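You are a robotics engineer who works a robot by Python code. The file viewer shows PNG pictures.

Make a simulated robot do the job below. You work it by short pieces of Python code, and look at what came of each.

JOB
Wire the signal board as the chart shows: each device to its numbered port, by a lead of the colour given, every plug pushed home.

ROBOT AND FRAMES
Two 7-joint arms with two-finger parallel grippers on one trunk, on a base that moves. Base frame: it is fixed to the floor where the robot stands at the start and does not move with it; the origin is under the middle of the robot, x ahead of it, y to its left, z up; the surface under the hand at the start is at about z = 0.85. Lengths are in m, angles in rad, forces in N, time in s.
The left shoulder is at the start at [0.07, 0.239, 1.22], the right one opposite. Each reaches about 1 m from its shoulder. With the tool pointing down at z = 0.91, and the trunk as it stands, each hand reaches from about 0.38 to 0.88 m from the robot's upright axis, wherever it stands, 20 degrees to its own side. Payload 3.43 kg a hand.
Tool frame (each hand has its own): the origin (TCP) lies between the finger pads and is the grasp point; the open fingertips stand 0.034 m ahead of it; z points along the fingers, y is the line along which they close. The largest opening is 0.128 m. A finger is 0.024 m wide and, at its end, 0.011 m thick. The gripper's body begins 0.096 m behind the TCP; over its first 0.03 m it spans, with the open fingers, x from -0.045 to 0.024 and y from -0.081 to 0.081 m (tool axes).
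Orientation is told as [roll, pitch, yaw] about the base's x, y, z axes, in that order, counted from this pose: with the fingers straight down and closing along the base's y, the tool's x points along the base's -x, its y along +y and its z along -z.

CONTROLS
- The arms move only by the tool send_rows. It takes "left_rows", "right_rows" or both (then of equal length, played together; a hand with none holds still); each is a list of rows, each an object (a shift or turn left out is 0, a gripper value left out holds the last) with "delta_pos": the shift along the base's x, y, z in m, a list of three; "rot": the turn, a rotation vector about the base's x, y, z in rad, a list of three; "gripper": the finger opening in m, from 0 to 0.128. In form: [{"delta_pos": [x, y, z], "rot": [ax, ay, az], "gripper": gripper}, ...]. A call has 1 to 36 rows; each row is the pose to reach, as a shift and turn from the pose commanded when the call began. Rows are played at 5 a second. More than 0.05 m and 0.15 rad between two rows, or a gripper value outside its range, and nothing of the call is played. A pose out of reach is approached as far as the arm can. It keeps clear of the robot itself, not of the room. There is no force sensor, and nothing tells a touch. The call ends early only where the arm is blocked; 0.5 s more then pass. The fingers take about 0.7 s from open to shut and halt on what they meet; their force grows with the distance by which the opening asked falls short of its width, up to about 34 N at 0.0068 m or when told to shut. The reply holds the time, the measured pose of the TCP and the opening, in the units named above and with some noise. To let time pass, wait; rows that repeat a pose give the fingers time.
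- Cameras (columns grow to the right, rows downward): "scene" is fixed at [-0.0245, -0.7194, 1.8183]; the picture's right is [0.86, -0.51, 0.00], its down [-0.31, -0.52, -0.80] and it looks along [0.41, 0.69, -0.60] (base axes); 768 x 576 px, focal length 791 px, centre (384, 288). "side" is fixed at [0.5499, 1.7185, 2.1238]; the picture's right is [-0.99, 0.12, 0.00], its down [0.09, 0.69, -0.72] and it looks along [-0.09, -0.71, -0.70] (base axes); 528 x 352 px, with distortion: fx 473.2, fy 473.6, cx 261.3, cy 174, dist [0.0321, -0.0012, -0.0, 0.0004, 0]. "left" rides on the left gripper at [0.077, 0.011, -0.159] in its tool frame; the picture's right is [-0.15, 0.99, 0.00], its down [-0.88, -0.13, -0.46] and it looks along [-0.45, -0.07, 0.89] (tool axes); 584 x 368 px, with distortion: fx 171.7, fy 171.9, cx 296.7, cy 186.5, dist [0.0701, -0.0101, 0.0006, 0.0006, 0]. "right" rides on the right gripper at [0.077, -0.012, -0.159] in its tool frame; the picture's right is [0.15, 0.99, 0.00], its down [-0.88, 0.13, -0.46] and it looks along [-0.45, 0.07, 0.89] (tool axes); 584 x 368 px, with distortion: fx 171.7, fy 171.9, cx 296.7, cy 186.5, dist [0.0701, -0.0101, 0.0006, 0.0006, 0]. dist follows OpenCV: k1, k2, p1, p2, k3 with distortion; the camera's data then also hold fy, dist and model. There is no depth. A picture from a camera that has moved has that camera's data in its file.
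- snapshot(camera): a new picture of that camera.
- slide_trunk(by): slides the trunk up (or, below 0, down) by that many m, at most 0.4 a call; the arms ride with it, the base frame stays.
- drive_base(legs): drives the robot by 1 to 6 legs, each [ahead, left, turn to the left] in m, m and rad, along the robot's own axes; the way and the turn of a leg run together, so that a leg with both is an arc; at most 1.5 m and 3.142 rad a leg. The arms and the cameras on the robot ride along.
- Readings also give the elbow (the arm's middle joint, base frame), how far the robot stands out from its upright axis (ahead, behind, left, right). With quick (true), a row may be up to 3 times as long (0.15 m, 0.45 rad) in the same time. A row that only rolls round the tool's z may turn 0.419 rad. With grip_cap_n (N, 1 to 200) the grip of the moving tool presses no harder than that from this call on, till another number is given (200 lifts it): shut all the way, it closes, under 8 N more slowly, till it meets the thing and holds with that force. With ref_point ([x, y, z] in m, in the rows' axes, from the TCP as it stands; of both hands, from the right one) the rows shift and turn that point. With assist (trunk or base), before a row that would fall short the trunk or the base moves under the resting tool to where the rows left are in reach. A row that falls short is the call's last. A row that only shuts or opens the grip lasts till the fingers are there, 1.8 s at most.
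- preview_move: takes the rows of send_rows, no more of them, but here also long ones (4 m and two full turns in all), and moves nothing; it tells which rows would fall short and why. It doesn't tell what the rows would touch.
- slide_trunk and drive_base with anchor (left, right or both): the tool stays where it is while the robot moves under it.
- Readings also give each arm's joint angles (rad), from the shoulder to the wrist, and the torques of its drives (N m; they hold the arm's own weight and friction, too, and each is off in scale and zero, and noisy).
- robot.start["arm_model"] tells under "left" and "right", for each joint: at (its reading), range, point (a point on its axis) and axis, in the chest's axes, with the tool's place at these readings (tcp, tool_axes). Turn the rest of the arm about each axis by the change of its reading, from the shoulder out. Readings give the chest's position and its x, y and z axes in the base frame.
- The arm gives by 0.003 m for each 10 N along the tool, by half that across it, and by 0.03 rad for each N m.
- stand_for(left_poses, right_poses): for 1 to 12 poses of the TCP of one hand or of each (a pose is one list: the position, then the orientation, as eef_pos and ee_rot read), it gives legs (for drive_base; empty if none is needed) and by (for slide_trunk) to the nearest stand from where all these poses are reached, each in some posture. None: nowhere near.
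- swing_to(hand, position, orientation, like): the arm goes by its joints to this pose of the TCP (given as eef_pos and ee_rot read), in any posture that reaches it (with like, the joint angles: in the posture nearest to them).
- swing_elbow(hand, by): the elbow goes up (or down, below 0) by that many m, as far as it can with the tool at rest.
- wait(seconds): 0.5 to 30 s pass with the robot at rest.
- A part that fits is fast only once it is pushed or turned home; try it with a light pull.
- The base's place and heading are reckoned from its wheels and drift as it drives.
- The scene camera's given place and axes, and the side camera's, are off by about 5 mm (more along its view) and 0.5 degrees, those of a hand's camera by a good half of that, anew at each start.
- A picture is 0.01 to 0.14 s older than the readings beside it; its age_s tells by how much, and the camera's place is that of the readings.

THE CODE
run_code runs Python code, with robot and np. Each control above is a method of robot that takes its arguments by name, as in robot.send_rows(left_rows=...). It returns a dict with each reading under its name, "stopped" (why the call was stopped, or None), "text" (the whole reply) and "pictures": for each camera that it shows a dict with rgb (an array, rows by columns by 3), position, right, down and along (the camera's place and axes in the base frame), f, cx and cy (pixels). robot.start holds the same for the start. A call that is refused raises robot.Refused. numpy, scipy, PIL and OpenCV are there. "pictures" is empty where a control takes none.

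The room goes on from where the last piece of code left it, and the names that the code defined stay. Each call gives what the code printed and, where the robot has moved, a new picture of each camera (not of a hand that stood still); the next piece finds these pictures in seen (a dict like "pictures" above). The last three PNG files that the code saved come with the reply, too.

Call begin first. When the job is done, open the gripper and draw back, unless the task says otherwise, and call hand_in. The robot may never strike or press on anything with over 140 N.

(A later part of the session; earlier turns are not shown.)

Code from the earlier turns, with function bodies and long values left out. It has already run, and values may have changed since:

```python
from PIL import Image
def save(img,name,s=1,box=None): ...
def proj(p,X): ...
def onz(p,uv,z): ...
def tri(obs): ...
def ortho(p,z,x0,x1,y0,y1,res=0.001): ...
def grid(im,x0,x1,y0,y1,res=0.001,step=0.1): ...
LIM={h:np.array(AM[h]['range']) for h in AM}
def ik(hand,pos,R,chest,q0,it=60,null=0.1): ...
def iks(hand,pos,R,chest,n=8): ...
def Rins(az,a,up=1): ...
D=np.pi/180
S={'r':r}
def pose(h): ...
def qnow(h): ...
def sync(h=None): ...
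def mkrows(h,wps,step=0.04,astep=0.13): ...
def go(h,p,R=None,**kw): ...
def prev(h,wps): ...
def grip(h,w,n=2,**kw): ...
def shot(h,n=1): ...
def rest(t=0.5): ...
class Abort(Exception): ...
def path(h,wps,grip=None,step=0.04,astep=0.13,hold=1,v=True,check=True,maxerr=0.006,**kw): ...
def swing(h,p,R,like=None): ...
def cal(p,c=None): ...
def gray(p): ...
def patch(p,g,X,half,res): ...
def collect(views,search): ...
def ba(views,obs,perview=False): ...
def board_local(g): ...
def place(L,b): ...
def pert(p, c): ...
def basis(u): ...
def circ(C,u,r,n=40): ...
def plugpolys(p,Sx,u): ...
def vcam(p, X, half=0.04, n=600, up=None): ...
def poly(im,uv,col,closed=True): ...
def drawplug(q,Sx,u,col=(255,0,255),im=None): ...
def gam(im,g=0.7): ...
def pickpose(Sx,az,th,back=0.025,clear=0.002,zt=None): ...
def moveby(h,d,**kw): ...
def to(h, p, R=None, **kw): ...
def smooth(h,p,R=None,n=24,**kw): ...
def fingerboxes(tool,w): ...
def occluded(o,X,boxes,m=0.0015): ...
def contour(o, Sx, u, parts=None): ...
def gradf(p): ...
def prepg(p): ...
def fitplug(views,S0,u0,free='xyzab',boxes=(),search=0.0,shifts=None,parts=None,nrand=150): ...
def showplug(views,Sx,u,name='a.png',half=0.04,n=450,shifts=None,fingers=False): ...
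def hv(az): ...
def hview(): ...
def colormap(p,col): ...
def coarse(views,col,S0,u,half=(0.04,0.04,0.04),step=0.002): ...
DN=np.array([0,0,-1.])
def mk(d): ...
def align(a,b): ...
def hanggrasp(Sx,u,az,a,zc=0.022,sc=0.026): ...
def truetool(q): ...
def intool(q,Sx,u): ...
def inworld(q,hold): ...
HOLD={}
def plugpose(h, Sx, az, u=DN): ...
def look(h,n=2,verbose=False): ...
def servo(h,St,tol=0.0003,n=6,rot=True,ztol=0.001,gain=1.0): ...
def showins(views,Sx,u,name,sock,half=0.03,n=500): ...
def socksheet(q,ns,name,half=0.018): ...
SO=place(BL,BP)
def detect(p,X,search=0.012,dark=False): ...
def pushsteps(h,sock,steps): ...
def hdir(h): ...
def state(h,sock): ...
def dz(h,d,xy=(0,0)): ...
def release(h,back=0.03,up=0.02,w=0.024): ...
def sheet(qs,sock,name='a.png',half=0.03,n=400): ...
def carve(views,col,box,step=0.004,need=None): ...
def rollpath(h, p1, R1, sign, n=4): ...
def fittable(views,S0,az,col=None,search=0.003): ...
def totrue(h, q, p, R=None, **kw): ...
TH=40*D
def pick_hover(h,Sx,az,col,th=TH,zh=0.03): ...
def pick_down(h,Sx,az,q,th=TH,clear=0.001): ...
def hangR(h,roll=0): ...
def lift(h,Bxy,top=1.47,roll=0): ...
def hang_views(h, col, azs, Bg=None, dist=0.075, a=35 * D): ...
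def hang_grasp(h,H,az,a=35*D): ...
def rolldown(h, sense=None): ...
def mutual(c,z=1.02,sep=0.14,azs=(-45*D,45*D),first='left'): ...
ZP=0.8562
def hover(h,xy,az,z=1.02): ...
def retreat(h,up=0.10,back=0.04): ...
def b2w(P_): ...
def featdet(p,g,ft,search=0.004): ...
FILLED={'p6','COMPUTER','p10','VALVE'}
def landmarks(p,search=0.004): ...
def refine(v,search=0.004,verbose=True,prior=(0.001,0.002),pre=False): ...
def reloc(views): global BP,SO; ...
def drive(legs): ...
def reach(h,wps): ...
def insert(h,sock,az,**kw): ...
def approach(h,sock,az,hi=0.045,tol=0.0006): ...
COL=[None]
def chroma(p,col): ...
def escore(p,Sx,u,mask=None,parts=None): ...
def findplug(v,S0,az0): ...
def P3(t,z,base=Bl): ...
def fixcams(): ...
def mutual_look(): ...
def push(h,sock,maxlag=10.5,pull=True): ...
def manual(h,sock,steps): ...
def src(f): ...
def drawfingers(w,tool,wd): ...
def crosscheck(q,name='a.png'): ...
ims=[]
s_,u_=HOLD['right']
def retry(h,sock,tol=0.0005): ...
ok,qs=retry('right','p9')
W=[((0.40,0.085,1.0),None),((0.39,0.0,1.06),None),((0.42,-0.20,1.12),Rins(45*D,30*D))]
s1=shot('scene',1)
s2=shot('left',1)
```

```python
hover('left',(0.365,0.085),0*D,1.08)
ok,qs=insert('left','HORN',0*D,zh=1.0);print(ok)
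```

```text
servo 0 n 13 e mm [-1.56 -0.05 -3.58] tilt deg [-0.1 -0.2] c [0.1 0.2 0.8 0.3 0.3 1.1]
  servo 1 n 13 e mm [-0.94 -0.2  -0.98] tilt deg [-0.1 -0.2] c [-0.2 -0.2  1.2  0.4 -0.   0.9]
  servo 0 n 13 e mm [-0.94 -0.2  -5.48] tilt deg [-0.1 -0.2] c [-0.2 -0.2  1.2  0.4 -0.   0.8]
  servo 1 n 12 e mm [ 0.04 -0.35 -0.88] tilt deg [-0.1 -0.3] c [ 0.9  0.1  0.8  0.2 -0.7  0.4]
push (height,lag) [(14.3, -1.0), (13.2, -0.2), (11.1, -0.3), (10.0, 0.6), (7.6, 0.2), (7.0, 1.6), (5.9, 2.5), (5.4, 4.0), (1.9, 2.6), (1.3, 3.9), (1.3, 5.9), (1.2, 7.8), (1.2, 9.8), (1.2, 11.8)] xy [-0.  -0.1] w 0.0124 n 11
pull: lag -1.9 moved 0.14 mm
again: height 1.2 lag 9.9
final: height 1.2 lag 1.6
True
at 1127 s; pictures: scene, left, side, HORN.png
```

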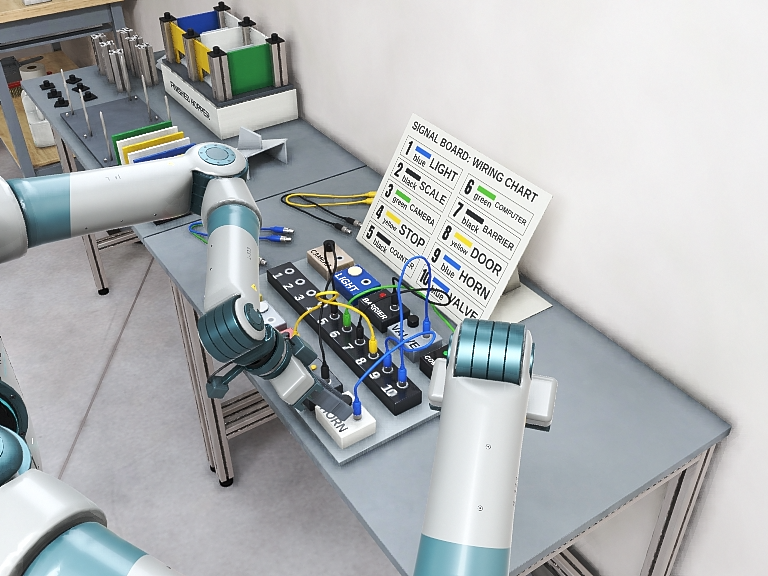

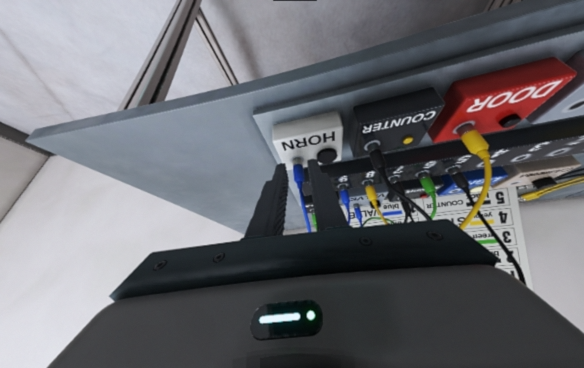

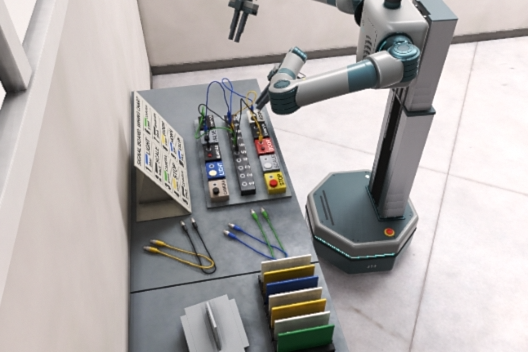

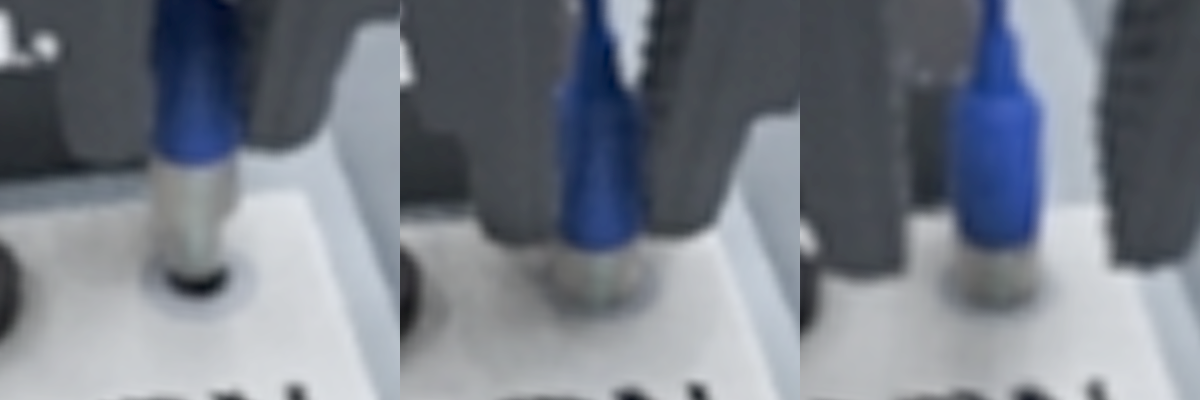

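```python
print(pose('left')[0])
W=[((0.322,0.08,1.0),None),((0.33,0.08,1.10),Rins(-20*D,32*D)),((0.35,0.12,1.20),Rins(-45*D,25*D)),((0.45,0.45,1.20),Rins(-70*D,15*D))]
print(prev('left',W))
path('left',W,step=0.03)
go('right',(0.40,-0.20,1.22),Rins(45*D,30*D))
drive([[0.03,0.20,0]])
print(pose('left')[0],pose('right')[0])
```

```text
[0.3346 0.0824 0.9541]
every row is in reach
left at [0.4503 0.4498 1.2003] err mm [ 0.3 -0.2  0.3] rot [-0.    -0.002  0.003] w 0.0247 q [ 1.73  0.93 -1.32  1.52  1.8  -1.72 -0.56]
right at [ 0.3994 -0.2017  1.2187] err mm [-0.6 -1.7 -1.3] rot [-0.     0.005  0.003] w 0.0246 q [ 1.42  1.01 -0.85  1.93  1.65 -1.63  0.11]
[-0.1663, 0.3008, 0.001] []
[0.4819 0.6541 1.2   ] [0.4343 0.     1.2178]
at 1137 s; pictures: scene, right, left, side
```

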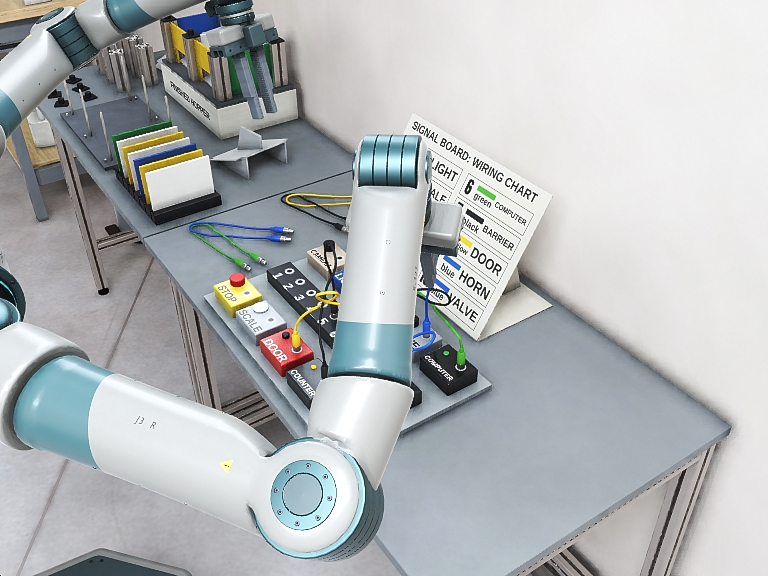

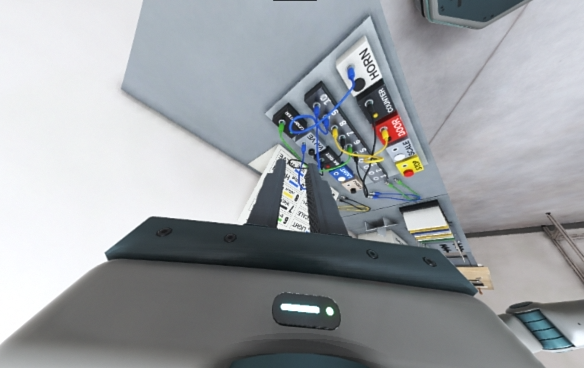

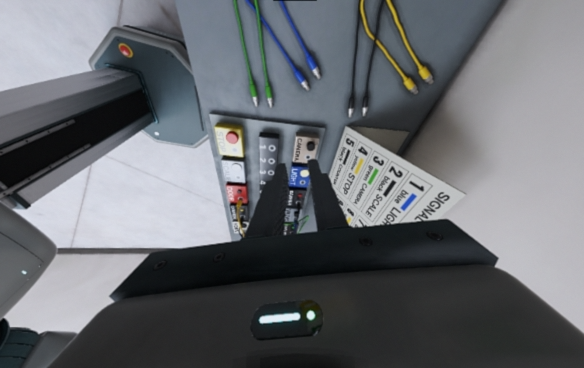

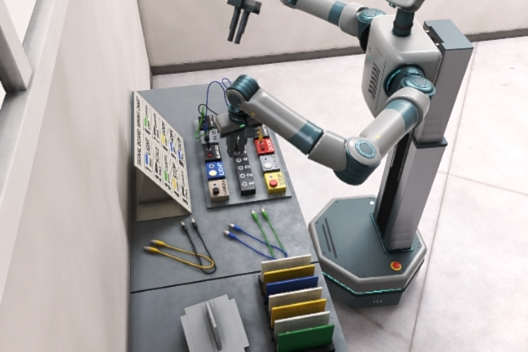

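```python
V=[shot('right',2)]
grip('left',0.10,3)
for p_,az,a in [((0.46,0.48,1.06),-70*D,15*D),((0.42,0.50,1.04),-30*D,25*D)]:
    R_=Rins(az,a);ok=reach('left',[(p_,R_)]);print(ok)
    if ok:
        smooth('left',p_,R_,n=12,v=False);rest(0.5);V.append(shot('left',2))
smooth('right',(0.40,0.30,1.20),Rins(45*D,25*D),n=12,v=False);rest(0.5);V.append(shot('right',2))
reloc(V)
LV=[]
for p_,az,a in [((0.46,0.68,0.97),-75*D,0*D),((0.62,0.70,0.97),-50*D,10*D)]:
    R_=Rins(az,a);ok=reach('left',[(p_,R_)]);print(ok)
    if ok:
        smooth('left',p_,R_,n=12,v=False);rest(0.5);LV.append(look('left',3,True))
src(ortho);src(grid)
for k,v in enumerate(LV): save(v['rgb'],'ab'[k]+'.png',2)
```

```text
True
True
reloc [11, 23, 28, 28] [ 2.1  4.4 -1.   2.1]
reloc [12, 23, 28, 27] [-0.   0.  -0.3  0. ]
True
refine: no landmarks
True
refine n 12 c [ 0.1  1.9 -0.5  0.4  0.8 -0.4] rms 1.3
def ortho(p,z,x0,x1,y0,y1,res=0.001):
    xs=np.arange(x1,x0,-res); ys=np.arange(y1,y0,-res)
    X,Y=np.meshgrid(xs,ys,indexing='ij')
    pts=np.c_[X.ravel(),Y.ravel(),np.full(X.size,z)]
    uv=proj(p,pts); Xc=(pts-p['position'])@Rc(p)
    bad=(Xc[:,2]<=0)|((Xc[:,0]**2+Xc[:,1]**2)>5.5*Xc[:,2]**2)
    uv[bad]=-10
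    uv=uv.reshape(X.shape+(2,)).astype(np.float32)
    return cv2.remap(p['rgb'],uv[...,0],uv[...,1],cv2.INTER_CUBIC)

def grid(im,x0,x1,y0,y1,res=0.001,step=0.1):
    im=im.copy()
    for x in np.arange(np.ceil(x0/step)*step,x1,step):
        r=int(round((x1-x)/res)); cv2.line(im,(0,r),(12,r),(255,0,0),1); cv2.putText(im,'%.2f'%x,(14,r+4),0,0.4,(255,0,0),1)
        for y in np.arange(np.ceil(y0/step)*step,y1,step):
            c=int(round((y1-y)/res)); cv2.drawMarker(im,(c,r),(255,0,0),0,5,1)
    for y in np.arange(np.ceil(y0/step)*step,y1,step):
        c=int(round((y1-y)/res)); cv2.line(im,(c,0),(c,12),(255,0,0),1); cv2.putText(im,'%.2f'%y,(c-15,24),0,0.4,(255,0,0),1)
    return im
at 1157 s; pictures: scene, right, left, side, a.png, b.png
```

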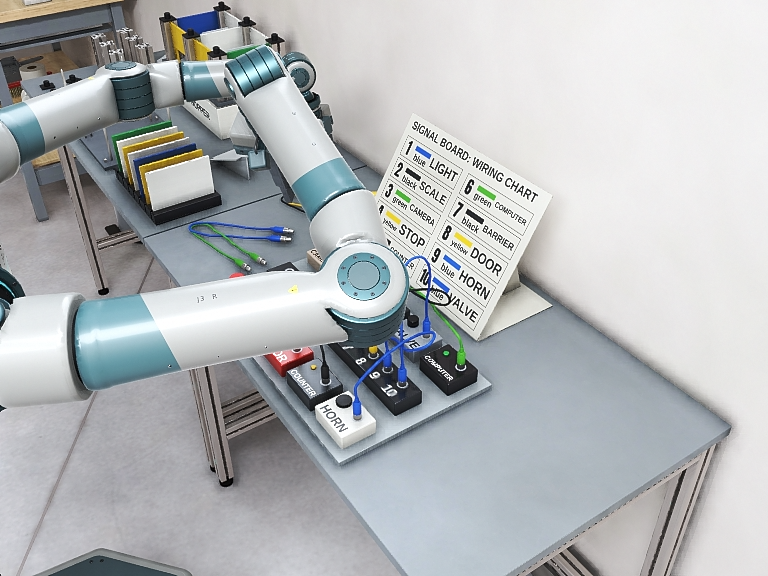

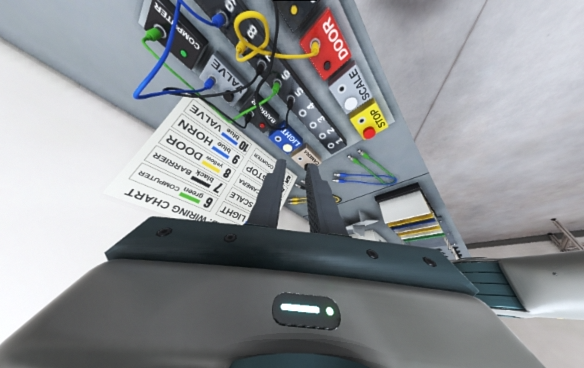

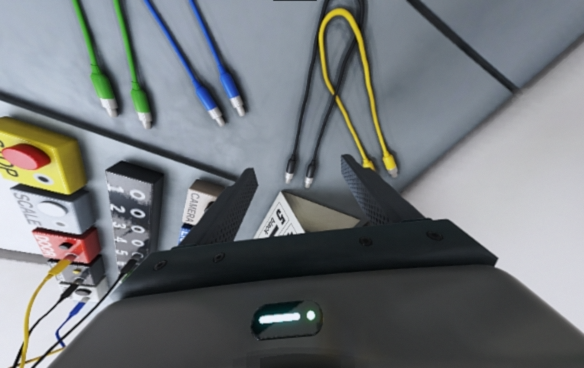

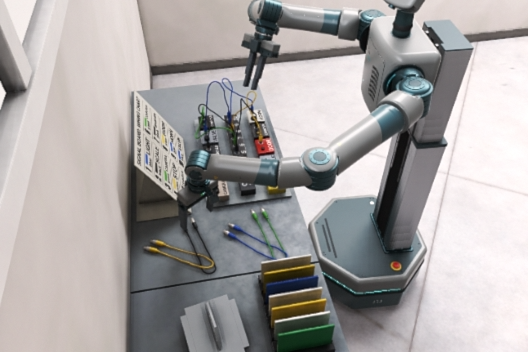

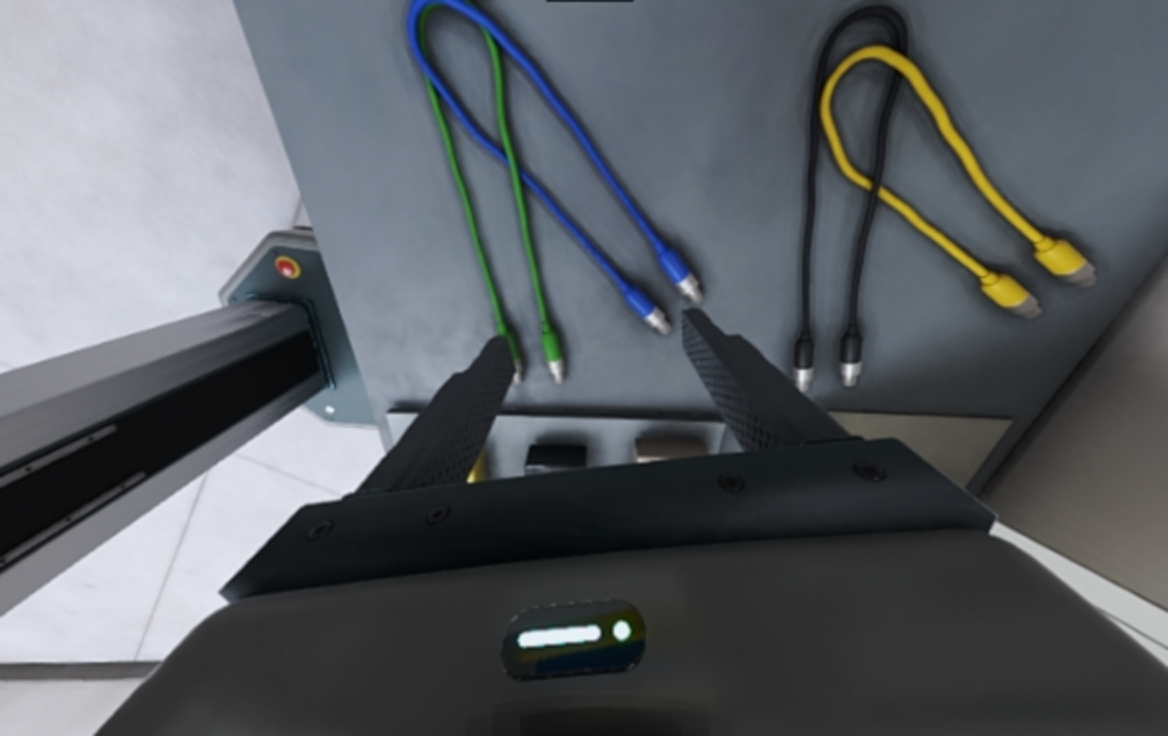

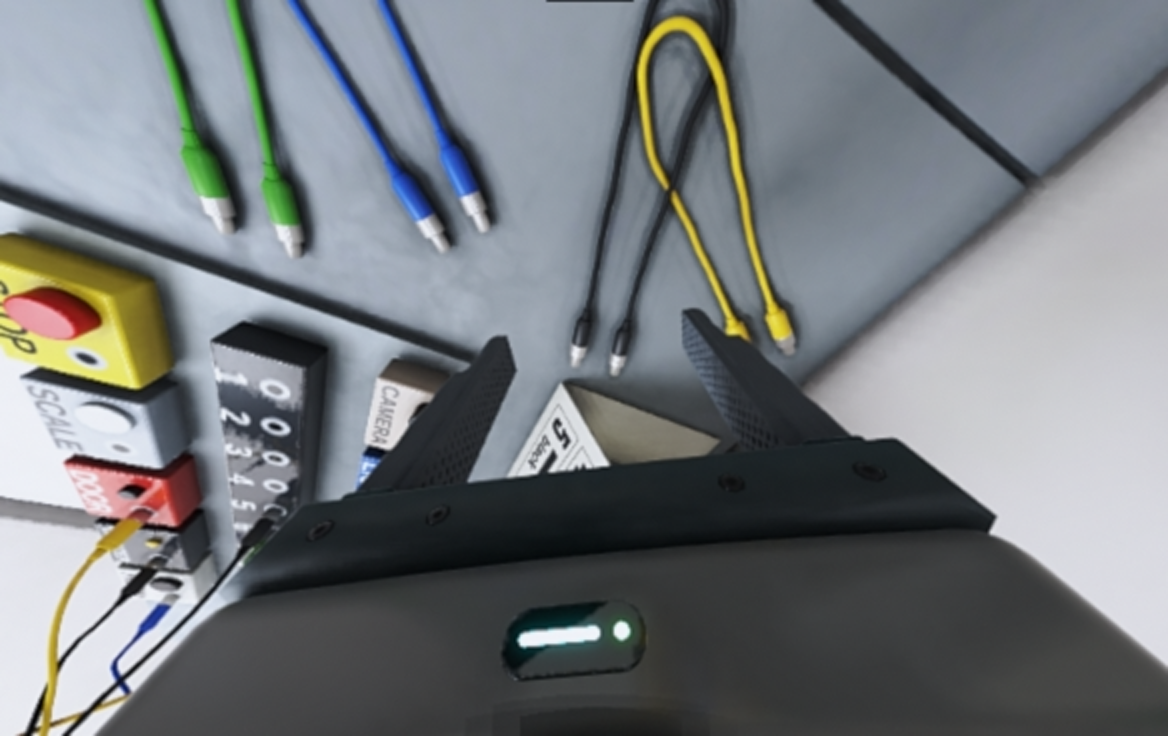

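```python
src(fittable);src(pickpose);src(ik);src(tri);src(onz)
im=ortho(LV[0],ZP,0.33,0.88,0.55,0.90,0.0006);Image.fromarray(grid(im,0.33,0.88,0.55,0.90,0.0006,0.05)).save('a.png')
ims=[]
for v in (V[1],V[2]):
    v=refine(v,verbose=False)
    for k in ('CAMERA','STOP'):
        c=SO[k]+[-0.003,0.035,0];w=vcam(v,c+[0,-0.012,0.005],0.045,400)
        for zz in (0,0.01,0.02): poly(w['rgb'],proj(w,circ(c+[0,0,zz],DN,0.011)),(255,255,0))
        ims.append(w['rgb'])
Image.fromarray(gam(np.hstack(ims),0.7)).save('b.png')
```

```text
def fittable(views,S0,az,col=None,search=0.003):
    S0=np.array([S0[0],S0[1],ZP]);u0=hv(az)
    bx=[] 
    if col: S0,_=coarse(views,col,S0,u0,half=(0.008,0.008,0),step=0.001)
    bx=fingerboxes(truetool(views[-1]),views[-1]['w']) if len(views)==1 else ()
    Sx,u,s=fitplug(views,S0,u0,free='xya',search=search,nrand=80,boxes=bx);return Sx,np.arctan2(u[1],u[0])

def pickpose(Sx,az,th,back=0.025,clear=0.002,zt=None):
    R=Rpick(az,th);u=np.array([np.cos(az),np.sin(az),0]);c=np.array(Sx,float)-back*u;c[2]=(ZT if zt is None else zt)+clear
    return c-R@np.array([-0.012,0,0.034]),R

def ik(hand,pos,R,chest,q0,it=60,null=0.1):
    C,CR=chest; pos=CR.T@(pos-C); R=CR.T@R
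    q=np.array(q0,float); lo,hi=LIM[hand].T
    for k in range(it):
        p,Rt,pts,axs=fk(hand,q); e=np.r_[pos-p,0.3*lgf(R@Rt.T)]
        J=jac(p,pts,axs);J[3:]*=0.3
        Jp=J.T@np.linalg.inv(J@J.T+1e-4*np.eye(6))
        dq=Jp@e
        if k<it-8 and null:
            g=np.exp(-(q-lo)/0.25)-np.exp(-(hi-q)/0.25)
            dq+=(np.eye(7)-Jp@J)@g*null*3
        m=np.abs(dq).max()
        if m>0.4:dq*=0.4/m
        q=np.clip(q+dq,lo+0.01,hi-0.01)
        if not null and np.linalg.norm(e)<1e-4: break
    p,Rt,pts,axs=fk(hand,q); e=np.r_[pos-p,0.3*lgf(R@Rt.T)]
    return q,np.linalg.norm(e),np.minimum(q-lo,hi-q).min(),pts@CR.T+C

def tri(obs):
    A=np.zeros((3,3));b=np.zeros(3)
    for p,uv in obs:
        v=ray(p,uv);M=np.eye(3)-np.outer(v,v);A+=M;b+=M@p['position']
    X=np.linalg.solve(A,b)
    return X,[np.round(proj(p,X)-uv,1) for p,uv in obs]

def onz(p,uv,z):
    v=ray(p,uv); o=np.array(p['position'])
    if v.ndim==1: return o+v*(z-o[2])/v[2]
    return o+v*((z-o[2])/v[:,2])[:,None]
at 1157 s; pictures: a.png, b.png
```

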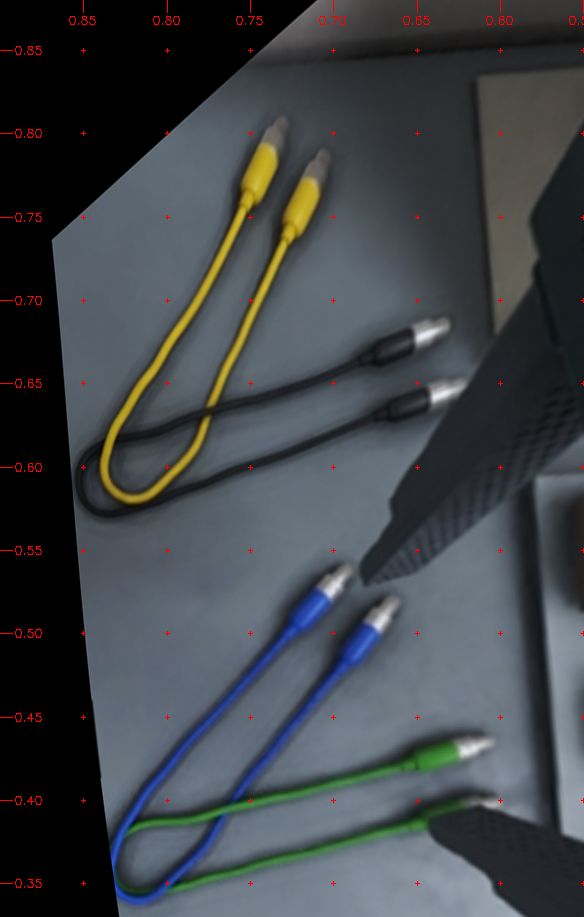

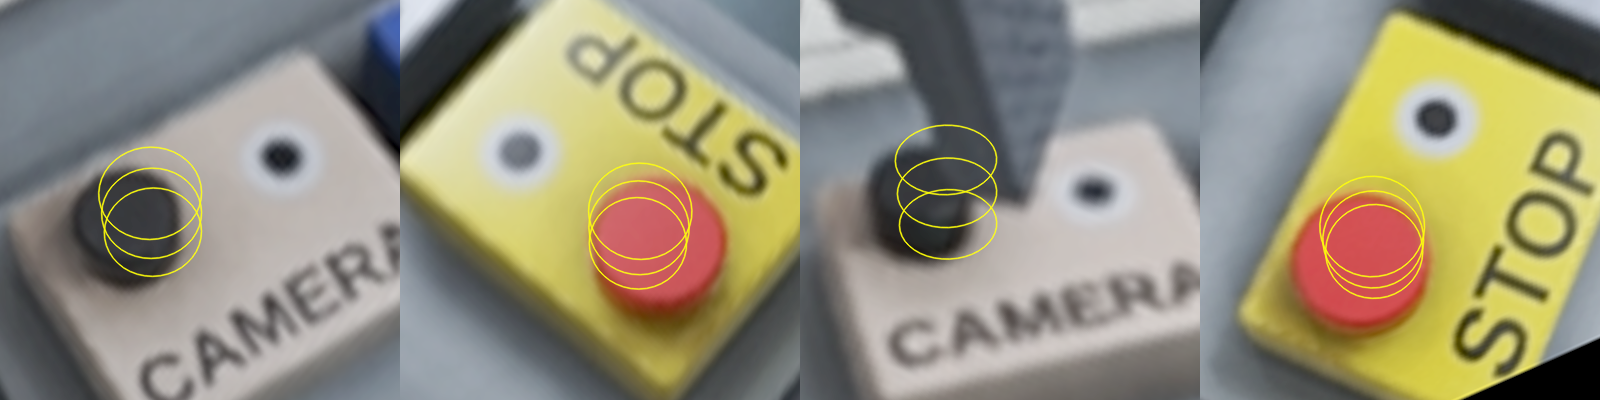

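```python
COL[0]='blue'
Sx,az=findplug(LV,(0.533,0.698),-40*D);print(Sx,az/D)
print(LIM['left'],qnow('left'))
go('left',(0.56,0.66,1.10),None,grip=0.026)
pp,Rp=pickpose(Sx,az,TH,clear=0.001)
for sg in (-1,1):
    wp=rollpath('left',pp+[0,0,0.22],Rp,sg,n=6);print(sg,prev('left',wp+[(pp,Rp)]))
def chest():
    r=S['r'];k=[x for x in r if 'chest' in x];print(k,[r[x] for x in k])
chest()
```

```text
[0.5294 0.7    0.8562] -42.6469928269636
[[-1.1519  2.9671]
 [-0.4014  2.5656]
 [-2.5656  2.5656]
 [ 0.0349  2.5133]
 [-2.8623  2.8623]
 [-2.0071  2.0071]
 [-3.002   3.002 ]] [ 1.461  0.689 -1.457  0.97   1.571 -1.408 -0.607]
left at [0.5592 0.6573 1.1037] err mm [-0.8 -2.7  3.7] rot [ 0.    -0.001 -0.001] w 0.0257 q [ 1.61  0.8  -1.38  1.33  1.6  -1.62 -0.34]
-1 left hand would fall short: row 12, 13, 14 (row 12: joint 7 at its end (1 is at the shoulder); short by 0.001 m and 0.401 rad; another posture of the arm reaches the last pose; with assist the robot looks for a place from which the rows are in reach)
1 left hand would fall short: row 11, 12, 13, 14 (row 11: joint 7 at its end (1 is at the shoulder); short by 0.007 m and 0.262 rad; another posture of the arm reaches the last pose; with assist the robot looks for a place from which the rows are in reach)
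['chest position', 'chest axes'] [[-0.1592, 0.3025, 1.2486], [[1.0, 0.0001, -0.0048], [-0.0001, 1.0, -0.0011], [0.0048, 0.0011, 1.0]]]
at 1159 s; pictures: scene, left, side
```

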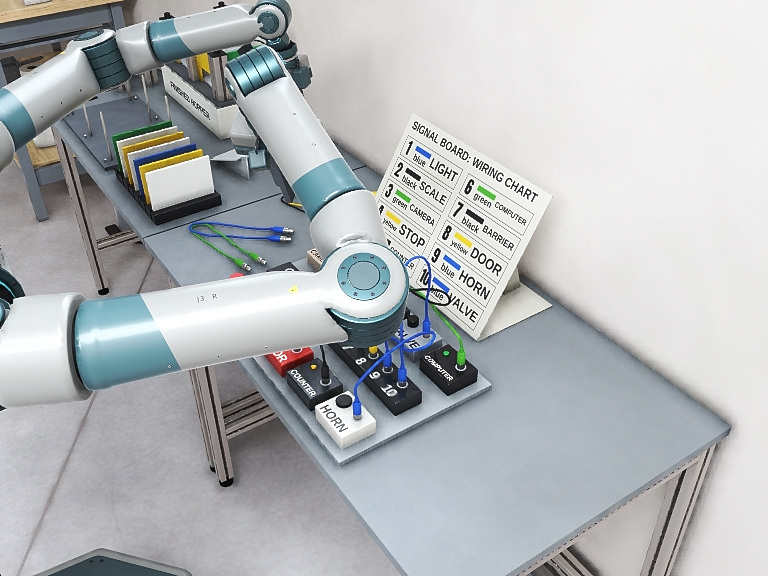

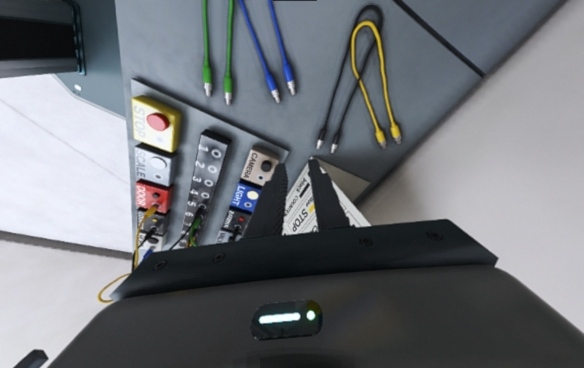

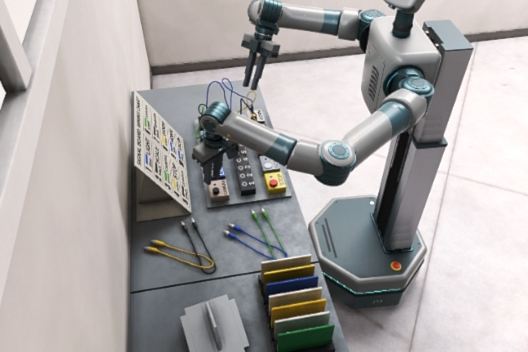

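```python
def chestnow(d=(0,0,0)):
    r=S['r'];return np.array(r['chest position'])+d,np.array(r['chest axes']).T
for d in [(0,0,0),(0,-0.12,0),(0.1,-0.12,0),(0,0.2,0)]:
    print('base shift',d)
    for nm,(p_,R_) in {'pick':(pp,Rp),'up':(pp+[0,0,0.25],Rp)}.items():
        for q_,m,pts in iks('left',p_,R_,chestnow(d),n=14)[:3]: print('  ',nm,q_.round(2),round(m,2),'elbow',pts[3].round(2),'wrist',pts[5].round(2))
```

```text
base shift (0, 0, 0)
   pick [ 0.99  1.22 -1.38  1.55 -1.08  0.48 -0.89] 0.96 elbow [0.06 0.93 1.16] wrist [0.36 0.85 1.03]
   pick [ 0.55  1.12 -0.72  1.55 -1.4   0.71 -0.75] 0.96 elbow [0.04 0.91 1.09] wrist [0.36 0.85 1.03]
   pick [ 1.2   1.22 -1.67  1.55  2.24 -0.4   2.13] 0.62 elbow [0.07 0.93 1.18] wrist [0.36 0.85 1.03]
   up [ 1.43  1.32 -1.3   1.71 -1.23  0.9  -0.47] 0.8 elbow [0.04 0.95 1.24] wrist [0.36 0.85 1.28]
   up [ 0.87  1.18 -0.52  1.71 -1.45  1.16 -0.39] 0.8 elbow [0.06 0.93 1.16] wrist [0.36 0.85 1.28]
   up [-0.74  1.95  0.55  1.71  2.42 -0.57  2.35] 0.41 elbow [0.04 0.93 1.36] wrist [0.36 0.85 1.28]
base shift (0, -0.12, 0)
   pick [ 1.06  1.24 -1.47  1.22 -0.63  0.7  -1.39] 1.1 elbow [0.06 0.81 1.17] wrist [0.36 0.85 1.03]
   pick [ 0.47  1.05 -0.4   1.22 -1.29  1.01 -1.1 ] 0.99 elbow [0.03 0.78 1.06] wrist [0.36 0.85 1.03]
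   pick [ 0.43  0.98 -0.25  1.22  1.74 -1.1   2.06] 0.91 elbow [0.04 0.77 1.04] wrist [0.36 0.85 1.03]
   up [ 1.51  1.36 -1.4   1.39 -0.98  1.04 -0.85] 0.97 elbow [0.03 0.83 1.25] wrist [0.36 0.85 1.28]
   up [ 1.08  1.3  -0.81  1.39 -1.16  1.17 -0.77] 0.84 elbow [0.04 0.83 1.2 ] wrist [0.36 0.85 1.28]
   up [ 0.79  1.13 -0.25  1.39 -1.43  1.4  -0.7 ] 0.6 elbow [0.06 0.8  1.14] wrist [0.36 0.85 1.28]
base shift (0.1, -0.12, 0)
   pick [ 0.67  1.45 -1.16  1.52 -0.62  0.59 -1.42] 0.99 elbow [0.07 0.84 1.19] wrist [0.36 0.85 1.03]
   pick [ 0.34  1.42 -0.76  1.52  2.39 -0.63  1.82] 0.48 elbow [0.06 0.84 1.17] wrist [0.36 0.85 1.03]
   pick [ 1.51  0.29  2.13  1.52  2.04  1.79 -2.66] 0.22 elbow [0.41 0.57 1.21] wrist [0.36 0.85 1.03]
   up [ 0.67  1.62 -0.62  1.68 -0.92  0.96 -0.85] 0.83 elbow [0.03 0.85 1.27] wrist [0.36 0.85 1.28]
   up [ 1.31  1.6  -1.23  1.68 -0.96  0.99 -0.82] 0.83 elbow [0.03 0.85 1.26] wrist [0.36 0.85 1.28]
   up [ 0.14  1.74 -0.25  1.68 -0.71  0.84 -0.99] 0.82 elbow [0.03 0.84 1.32] wrist [0.36 0.85 1.28]
base shift (0, 0.2, 0)
   pick [ 1.24  0.99 -1.73  1.85  0.89 -0.37 -2.67] 0.33 elbow [0.15 1.08 1.16] wrist [0.36 0.85 1.03]
   pick [ 1.69 -0.33  2.4   1.85 -0.82 -1.45  0.58] 0.07 elbow [0.32 0.62 1.28] wrist [0.36 0.85 1.03]
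   pick [ 1.68 -0.34  2.38  1.85  2.34  1.47 -2.55] 0.06 elbow [0.32 0.62 1.27] wrist [0.36 0.85 1.03]
   up [ 1.08  0.96 -0.8   2.   -1.83  1.14  0.17] 0.51 elbow [0.15 1.08 1.14] wrist [0.36 0.85 1.28]
   up [ 1.76  1.08 -1.71  2.   -1.7   0.7   0.28] 0.51 elbow [0.14 1.1  1.29] wrist [0.36 0.85 1.28]
   up [-0.82  2.27  0.61  2.   -1.54  0.23  0.33] 0.3 elbow [0.14 1.05 1.43] wrist [0.36 0.85 1.28]
at 1159 s; pictures: none, as the robot has not moved
```

```python
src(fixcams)
s1=shot('scene',2);s2=shot('side',2)
fc=fixcams();print(type(fc))
save(s1['rgb'],'a.png',6,(100,110,240,240));save(s2['rgb'],'b.png',6,(240,240,360,352))
```

```text
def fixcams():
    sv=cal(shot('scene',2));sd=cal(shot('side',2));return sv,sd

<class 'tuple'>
at 1159 s; pictures: a.png, b.png
```

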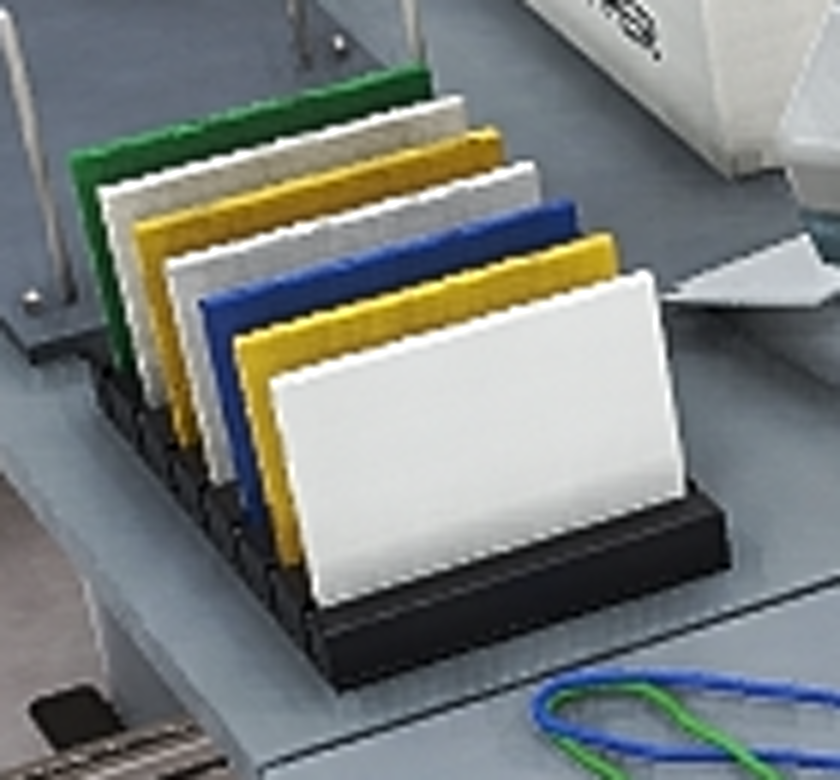

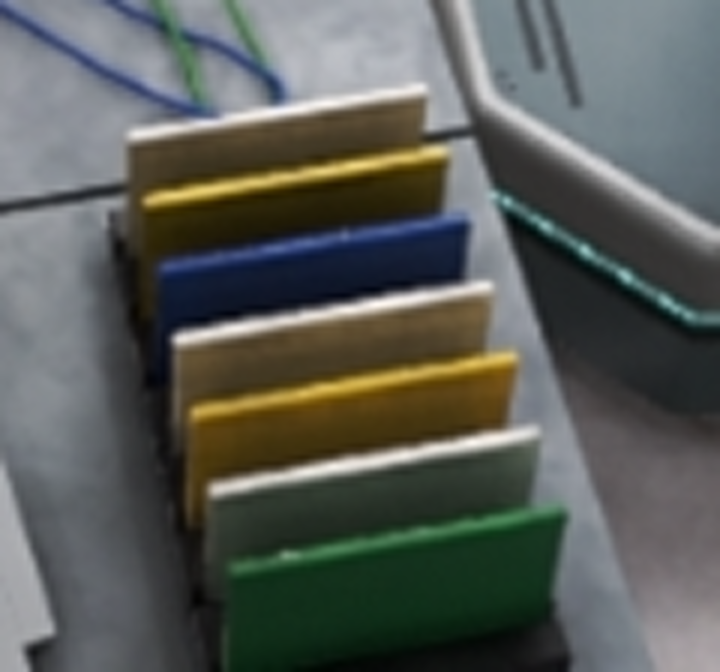

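```python
sv,sd=fc
for a_,b_ in [((272,378),(425,88)),((652,272),(128,133))]:
    print(tri([(sv,np.array(a_)/6+[100,110]-0.42),(sd,np.array(b_)/6+[240,240]-0.42)]))
PL={}
for nm,xy,a0,c in [('B2',(0.531,0.70),-42,'blue'),('G1',(0.398,0.61),-78,'green'),('G2',(0.433,0.617),-78,'green'),('K1',(0.646,0.63),-72,'black'),('K2',(0.684,0.64),-74,'black'),('Y2',(0.80,0.735),-27,'yellow')]:
    p_,R_=pickpose(np.r_[xy,ZP],a0*D,TH,clear=0.001);PL[nm]=(p_,R_)
    for d in [(0,-0.10,0),(0.12,-0.05,0)]:
        for q_,m,pts in iks('left',p_,R_,chestnow(d),n=14):
            if q_[4]>0 and q_[5]<0: print(nm,d,q_.round(2),round(m,2),'elbow',pts[3].round(2),'wrist',pts[5].round(3));break
        else: print(nm,d,'none')
```

```text
(array([0.2946, 0.8983, 0.974 ]), [array([ 2.5, -0.2]), array([1.8, 0.1])])
(array([0.4444, 0.9075, 0.9743]), [array([ 2.1, -0.4]), array([1.7, 0.2])])
B2 (0, -0.1, 0) [ 0.73  1.2  -0.97  1.29  2.17 -0.75  1.99] 0.69 elbow [0.04 0.83 1.13] wrist [0.364 0.85  1.033]
B2 (0.12, -0.05, 0) [-0.16  1.09  0.07  1.77  1.67 -0.88  2.33] 0.67 elbow [0.03 0.87 1.05] wrist [0.364 0.85  1.033]
G1 (0, -0.1, 0) [ 0.61  1.21 -0.84  1.4   2.21 -1.18  1.59] 0.65 elbow [0.02 0.83 1.12] wrist [0.351 0.829 1.033]
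G1 (0.12, -0.05, 0) [-1.08  1.75  0.34  1.85  2.75 -0.67  1.2 ] 0.08 elbow [0.12 0.91 1.26] wrist [0.351 0.829 1.033]
G2 (0, -0.1, 0) [ 0.59  1.07 -0.62  1.26  2.04 -1.35  1.63] 0.66 elbow [0.05 0.81 1.08] wrist [0.386 0.836 1.033]
G2 (0.12, -0.05, 0) [-0.04  1.01  0.04  1.75  1.85 -1.37  1.86] 0.64 elbow [0.05 0.85 1.02] wrist [0.386 0.836 1.033]
K1 (0, -0.1, 0) none
K1 (0.12, -0.05, 0) [ 0.76  0.89 -0.67  1.09  1.92 -1.32  1.74] 0.69 elbow [0.24 0.81 1.06] wrist [0.577 0.843 1.033]
K2 (0, -0.1, 0) none
K2 (0.12, -0.05, 0) [ 0.88  0.73 -0.52  0.79  1.72 -1.51  1.61] 0.5 elbow [0.3  0.76 1.06] wrist [0.622 0.855 1.033]
Y2 (0, -0.1, 0) none
Y2 (0.12, -0.05, 0) [ 0.83  0.84 -0.69  0.99  1.58 -0.81  2.39] 0.61 elbow [0.27 0.79 1.06] wrist [0.6   0.837 1.033]
at 1159 s; pictures: none, as the robot has not moved
```

```python
drive([[0,-0.10,0]])
V=[shot('right',2),shot('left',2)]
smooth('left',(0.44,0.50,1.05),Rins(-40*D,22*D),n=12,v=False,grip=0.10);rest(0.5);V.append(shot('left',2))
smooth('right',(0.40,0.30,1.19),Rins(45*D,25*D),n=10,v=False,grip=0.08);rest(0.5);V.append(shot('right',2))
reloc(V)
smooth('right',(0.36,0.10,1.20),Rins(45*D,25*D),n=10,v=False)
go('left',(0.52,0.68,1.12),Rins(-60*D,10*D),grip=0.026)
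T1=44*D
pp,Rp=pickpose(Sx,az,T1,clear=0.001)
wp=rollpath('left',pp+[0,0,0.2],Rp,-1,n=6);print(prev('left',wp+[(pp,Rp)]))
```

```text
[-0.1609, 0.2054, 0.004] []
reloc [22, 22, 28, 26] [-0.2 -0.4  0.   0.9]
reloc [22, 22, 28, 26] [-0.  0.  0. -0.]
left at [0.5193 0.681  1.1227] err mm [-0.7  1.   2.7] rot [-0.001  0.002 -0.004] w 0.0262 q [ 1.59  0.95 -1.29  1.25  1.61 -1.73 -0.74]
left hand would fall short: row 12, 13, 14 (row 12: joint 7 at its end (1 is at the shoulder); short by 0.0 m and 0.646 rad; another posture of the arm reaches the last pose; with assist the robot looks for a place from which the rows are in reach)
at 1172 s; pictures: scene, right, left, side
```

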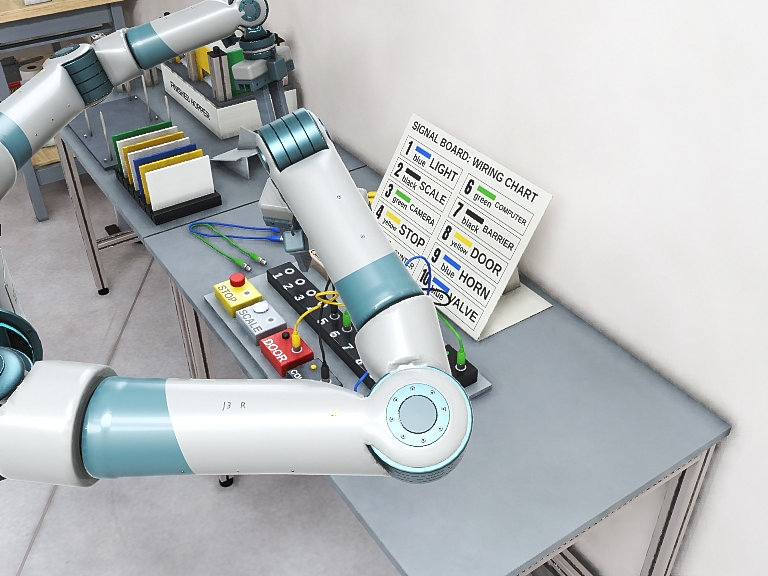

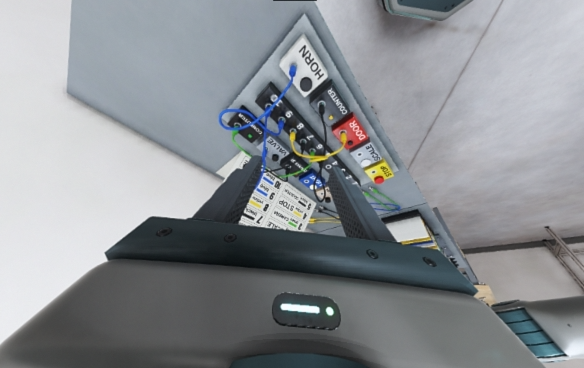

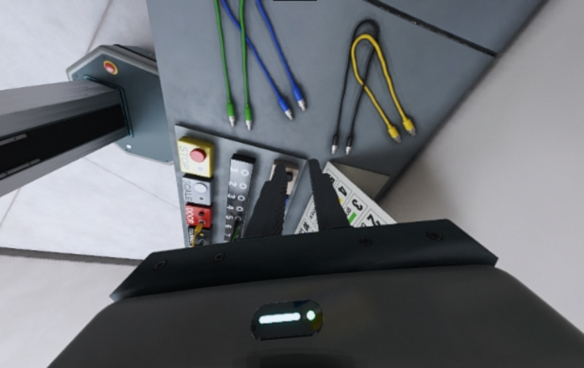

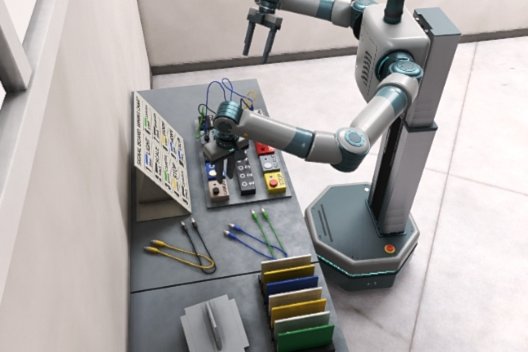

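```python
def follow(h,wps,q=None,d=(0,0,0),null=0):
    q=qnow(h) if q is None else q;out=[]
    for p_,R_ in mkrows(h,wps,0.06,0.3):
        q,e,m,pts=ik(h,p_,R_,chestnow(d),q,it=20,null=null);out.append((q,e,m,pts))
    return out
for sg in (-1,1):
    wp=rollpath('left',pp+[0,0,0.2],Rp,sg,n=6);print(sg,prev('left',wp+[(pp,Rp)]))
    for q_,e,m,pts in follow('left',wp+[(pp,Rp)])[::3]: print('  ',q_.round(2),round(e,3),pts[3].round(2))
```

```text
-1 left hand would fall short: row 12, 13, 14 (row 12: joint 7 at its end (1 is at the shoulder); short by 0.0 m and 0.646 rad; another posture of the arm reaches the last pose; with assist the robot looks for a place from which the rows are in reach)
   [ 1.56  0.98 -1.27  1.25  1.63 -1.68 -0.48] 0.0 [0.17 0.78 1.26]
   [ 1.5   1.08 -1.23  1.34  1.69 -1.51  0.36] 0.0 [0.13 0.81 1.24]
   [ 1.42  1.18 -1.21  1.39  1.79 -1.34  1.14] 0.0 [0.09 0.82 1.23]
   [ 1.35  1.27 -1.21  1.44  1.91 -1.14  1.9 ] 0.0 [0.06 0.84 1.23]
   [ 1.22  1.31 -1.25  1.44  2.05 -0.92  2.3 ] 0.0 [0.04 0.85 1.21]
   [ 0.97  1.21 -1.28  1.29  2.2  -0.72  2.01] 0.0 [0.05 0.83 1.16]
1 left hand would fall short: row 10, 11, 12, 13, 14 (row 10: joint 7 at its end (1 is at the shoulder); short by 0.005 m and 0.244 rad; another posture of the arm reaches the last pose; with assist the robot looks for a place from which the rows are in reach)
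   [ 1.56  0.98 -1.27  1.27  1.62 -1.67 -0.99] 0.0 [0.17 0.78 1.26]
   [ 1.48  1.08 -1.2   1.34  1.68 -1.52 -1.74] 0.0 [0.13 0.8  1.24]
   [ 1.37  1.17 -1.13  1.41  1.74 -1.35 -2.5 ] 0.0 [0.09 0.82 1.23]
   [ 1.03  1.2  -0.73  1.44  1.74 -1.29 -2.99] 0.09 [0.07 0.83 1.18]
   [ 0.61  1.03 -0.18  1.44  1.57 -1.35 -2.99] 0.262 [0.06 0.81 1.09]
   [ 0.44  0.94 -0.22  1.3   1.57 -1.16 -2.99] 0.329 [0.04 0.78 1.03]
at 1172 s; pictures: scene, side
```

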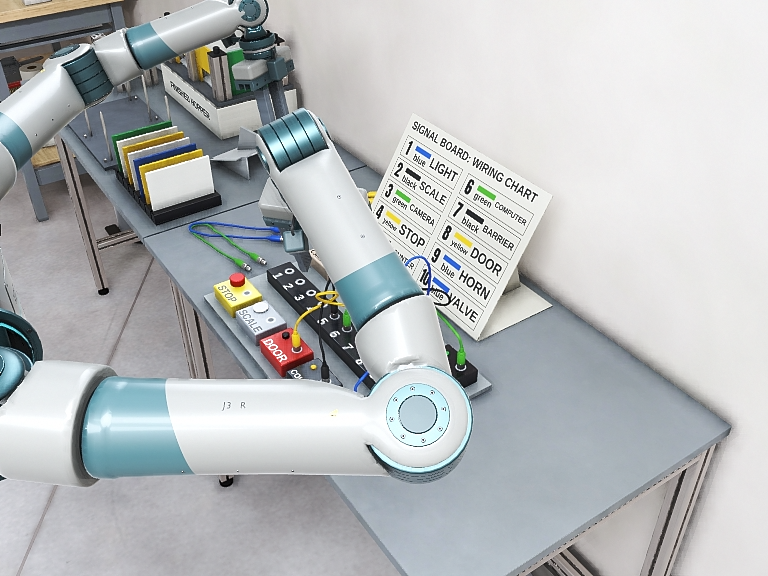

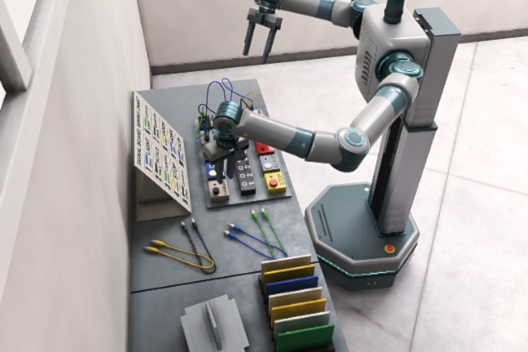

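```python
wp=rollpath('left',pp+[0,0,0.2],Rp,-1,n=6)
path('left',wp[:4])
print(S['r']['left_elbow'] if 'left_elbow' in S['r'] else [k for k in S['r'] if 'elbow' in k])
print(prev('left',wp[4:]));print(prev('left',wp[4:]+[(pp,Rp)]))
```

```text
left at [0.5038 0.7118 1.0962] err mm [-2.3 -0.1  1.2] rot [0.005 0.002 0.003] w 0.0262 q [ 1.34  1.21 -1.12  1.44  1.78 -1.3   1.44]
[0.0776, 0.8322, 1.2191]
every row is in reach
every row is in reach
at 1177 s; pictures: scene, left, side
```

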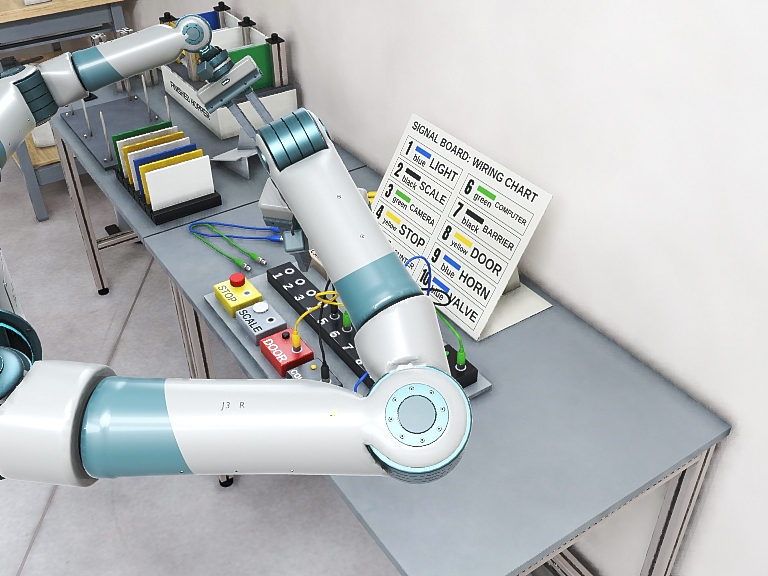

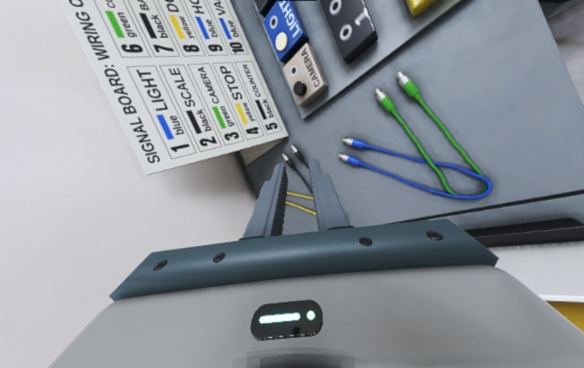

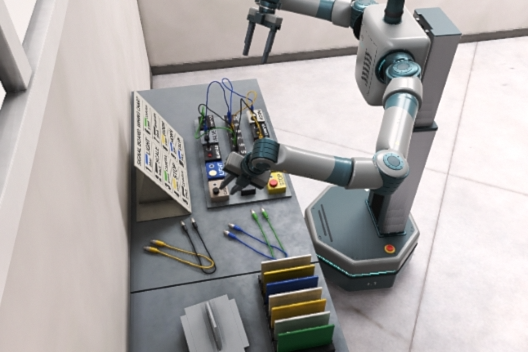

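```python
path('left',wp[4:])
go('left',pp+[0,0,0.08],Rp)
Sx,az,q=pick_hover('left',Sx,az,'blue',th=T1)
print(S['r']['left_elbow'],qnow('left'))
w=vcam(q,Sx-0.012*hv(az),0.05,500);raw=w['rgb'].copy();drawplug(w,Sx,hv(az));Image.fromarray(gam(np.hstack([raw,w['rgb']]),0.7)).save('a.png')
s1=shot('scene',1);save(s1['rgb'],'b.png',3,(80,50,380,300))
```

```text
left at [0.4981 0.7302 1.0827] err mm [-1.1  2.3  0.1] rot [-0.005  0.001 -0.001] w 0.0262 q [ 1.2   1.32 -1.09  1.46  1.98 -1.05  2.4 ]
left at [0.5011 0.7298 0.9607] err mm [ 1.9  1.9 -1.9] rot [-0.007  0.001 -0.004] w 0.0262 q [ 1.    1.27 -1.14  1.4   2.06 -0.84  2.2 ]
refine n 9 c [ 0.  -0.6 -0.6 -0.2 -3.1 -2.4] rms 0.7
fit [0.5291 0.6995 0.8562] -42.8 moved mm [-0.3 -0.5  0. ]
[0.0402, 0.8387, 1.1625] [ 0.922  1.239 -1.14   1.361  2.077 -0.782  2.138]
at 1182 s; pictures: scene, left, side, a.png, b.png
```

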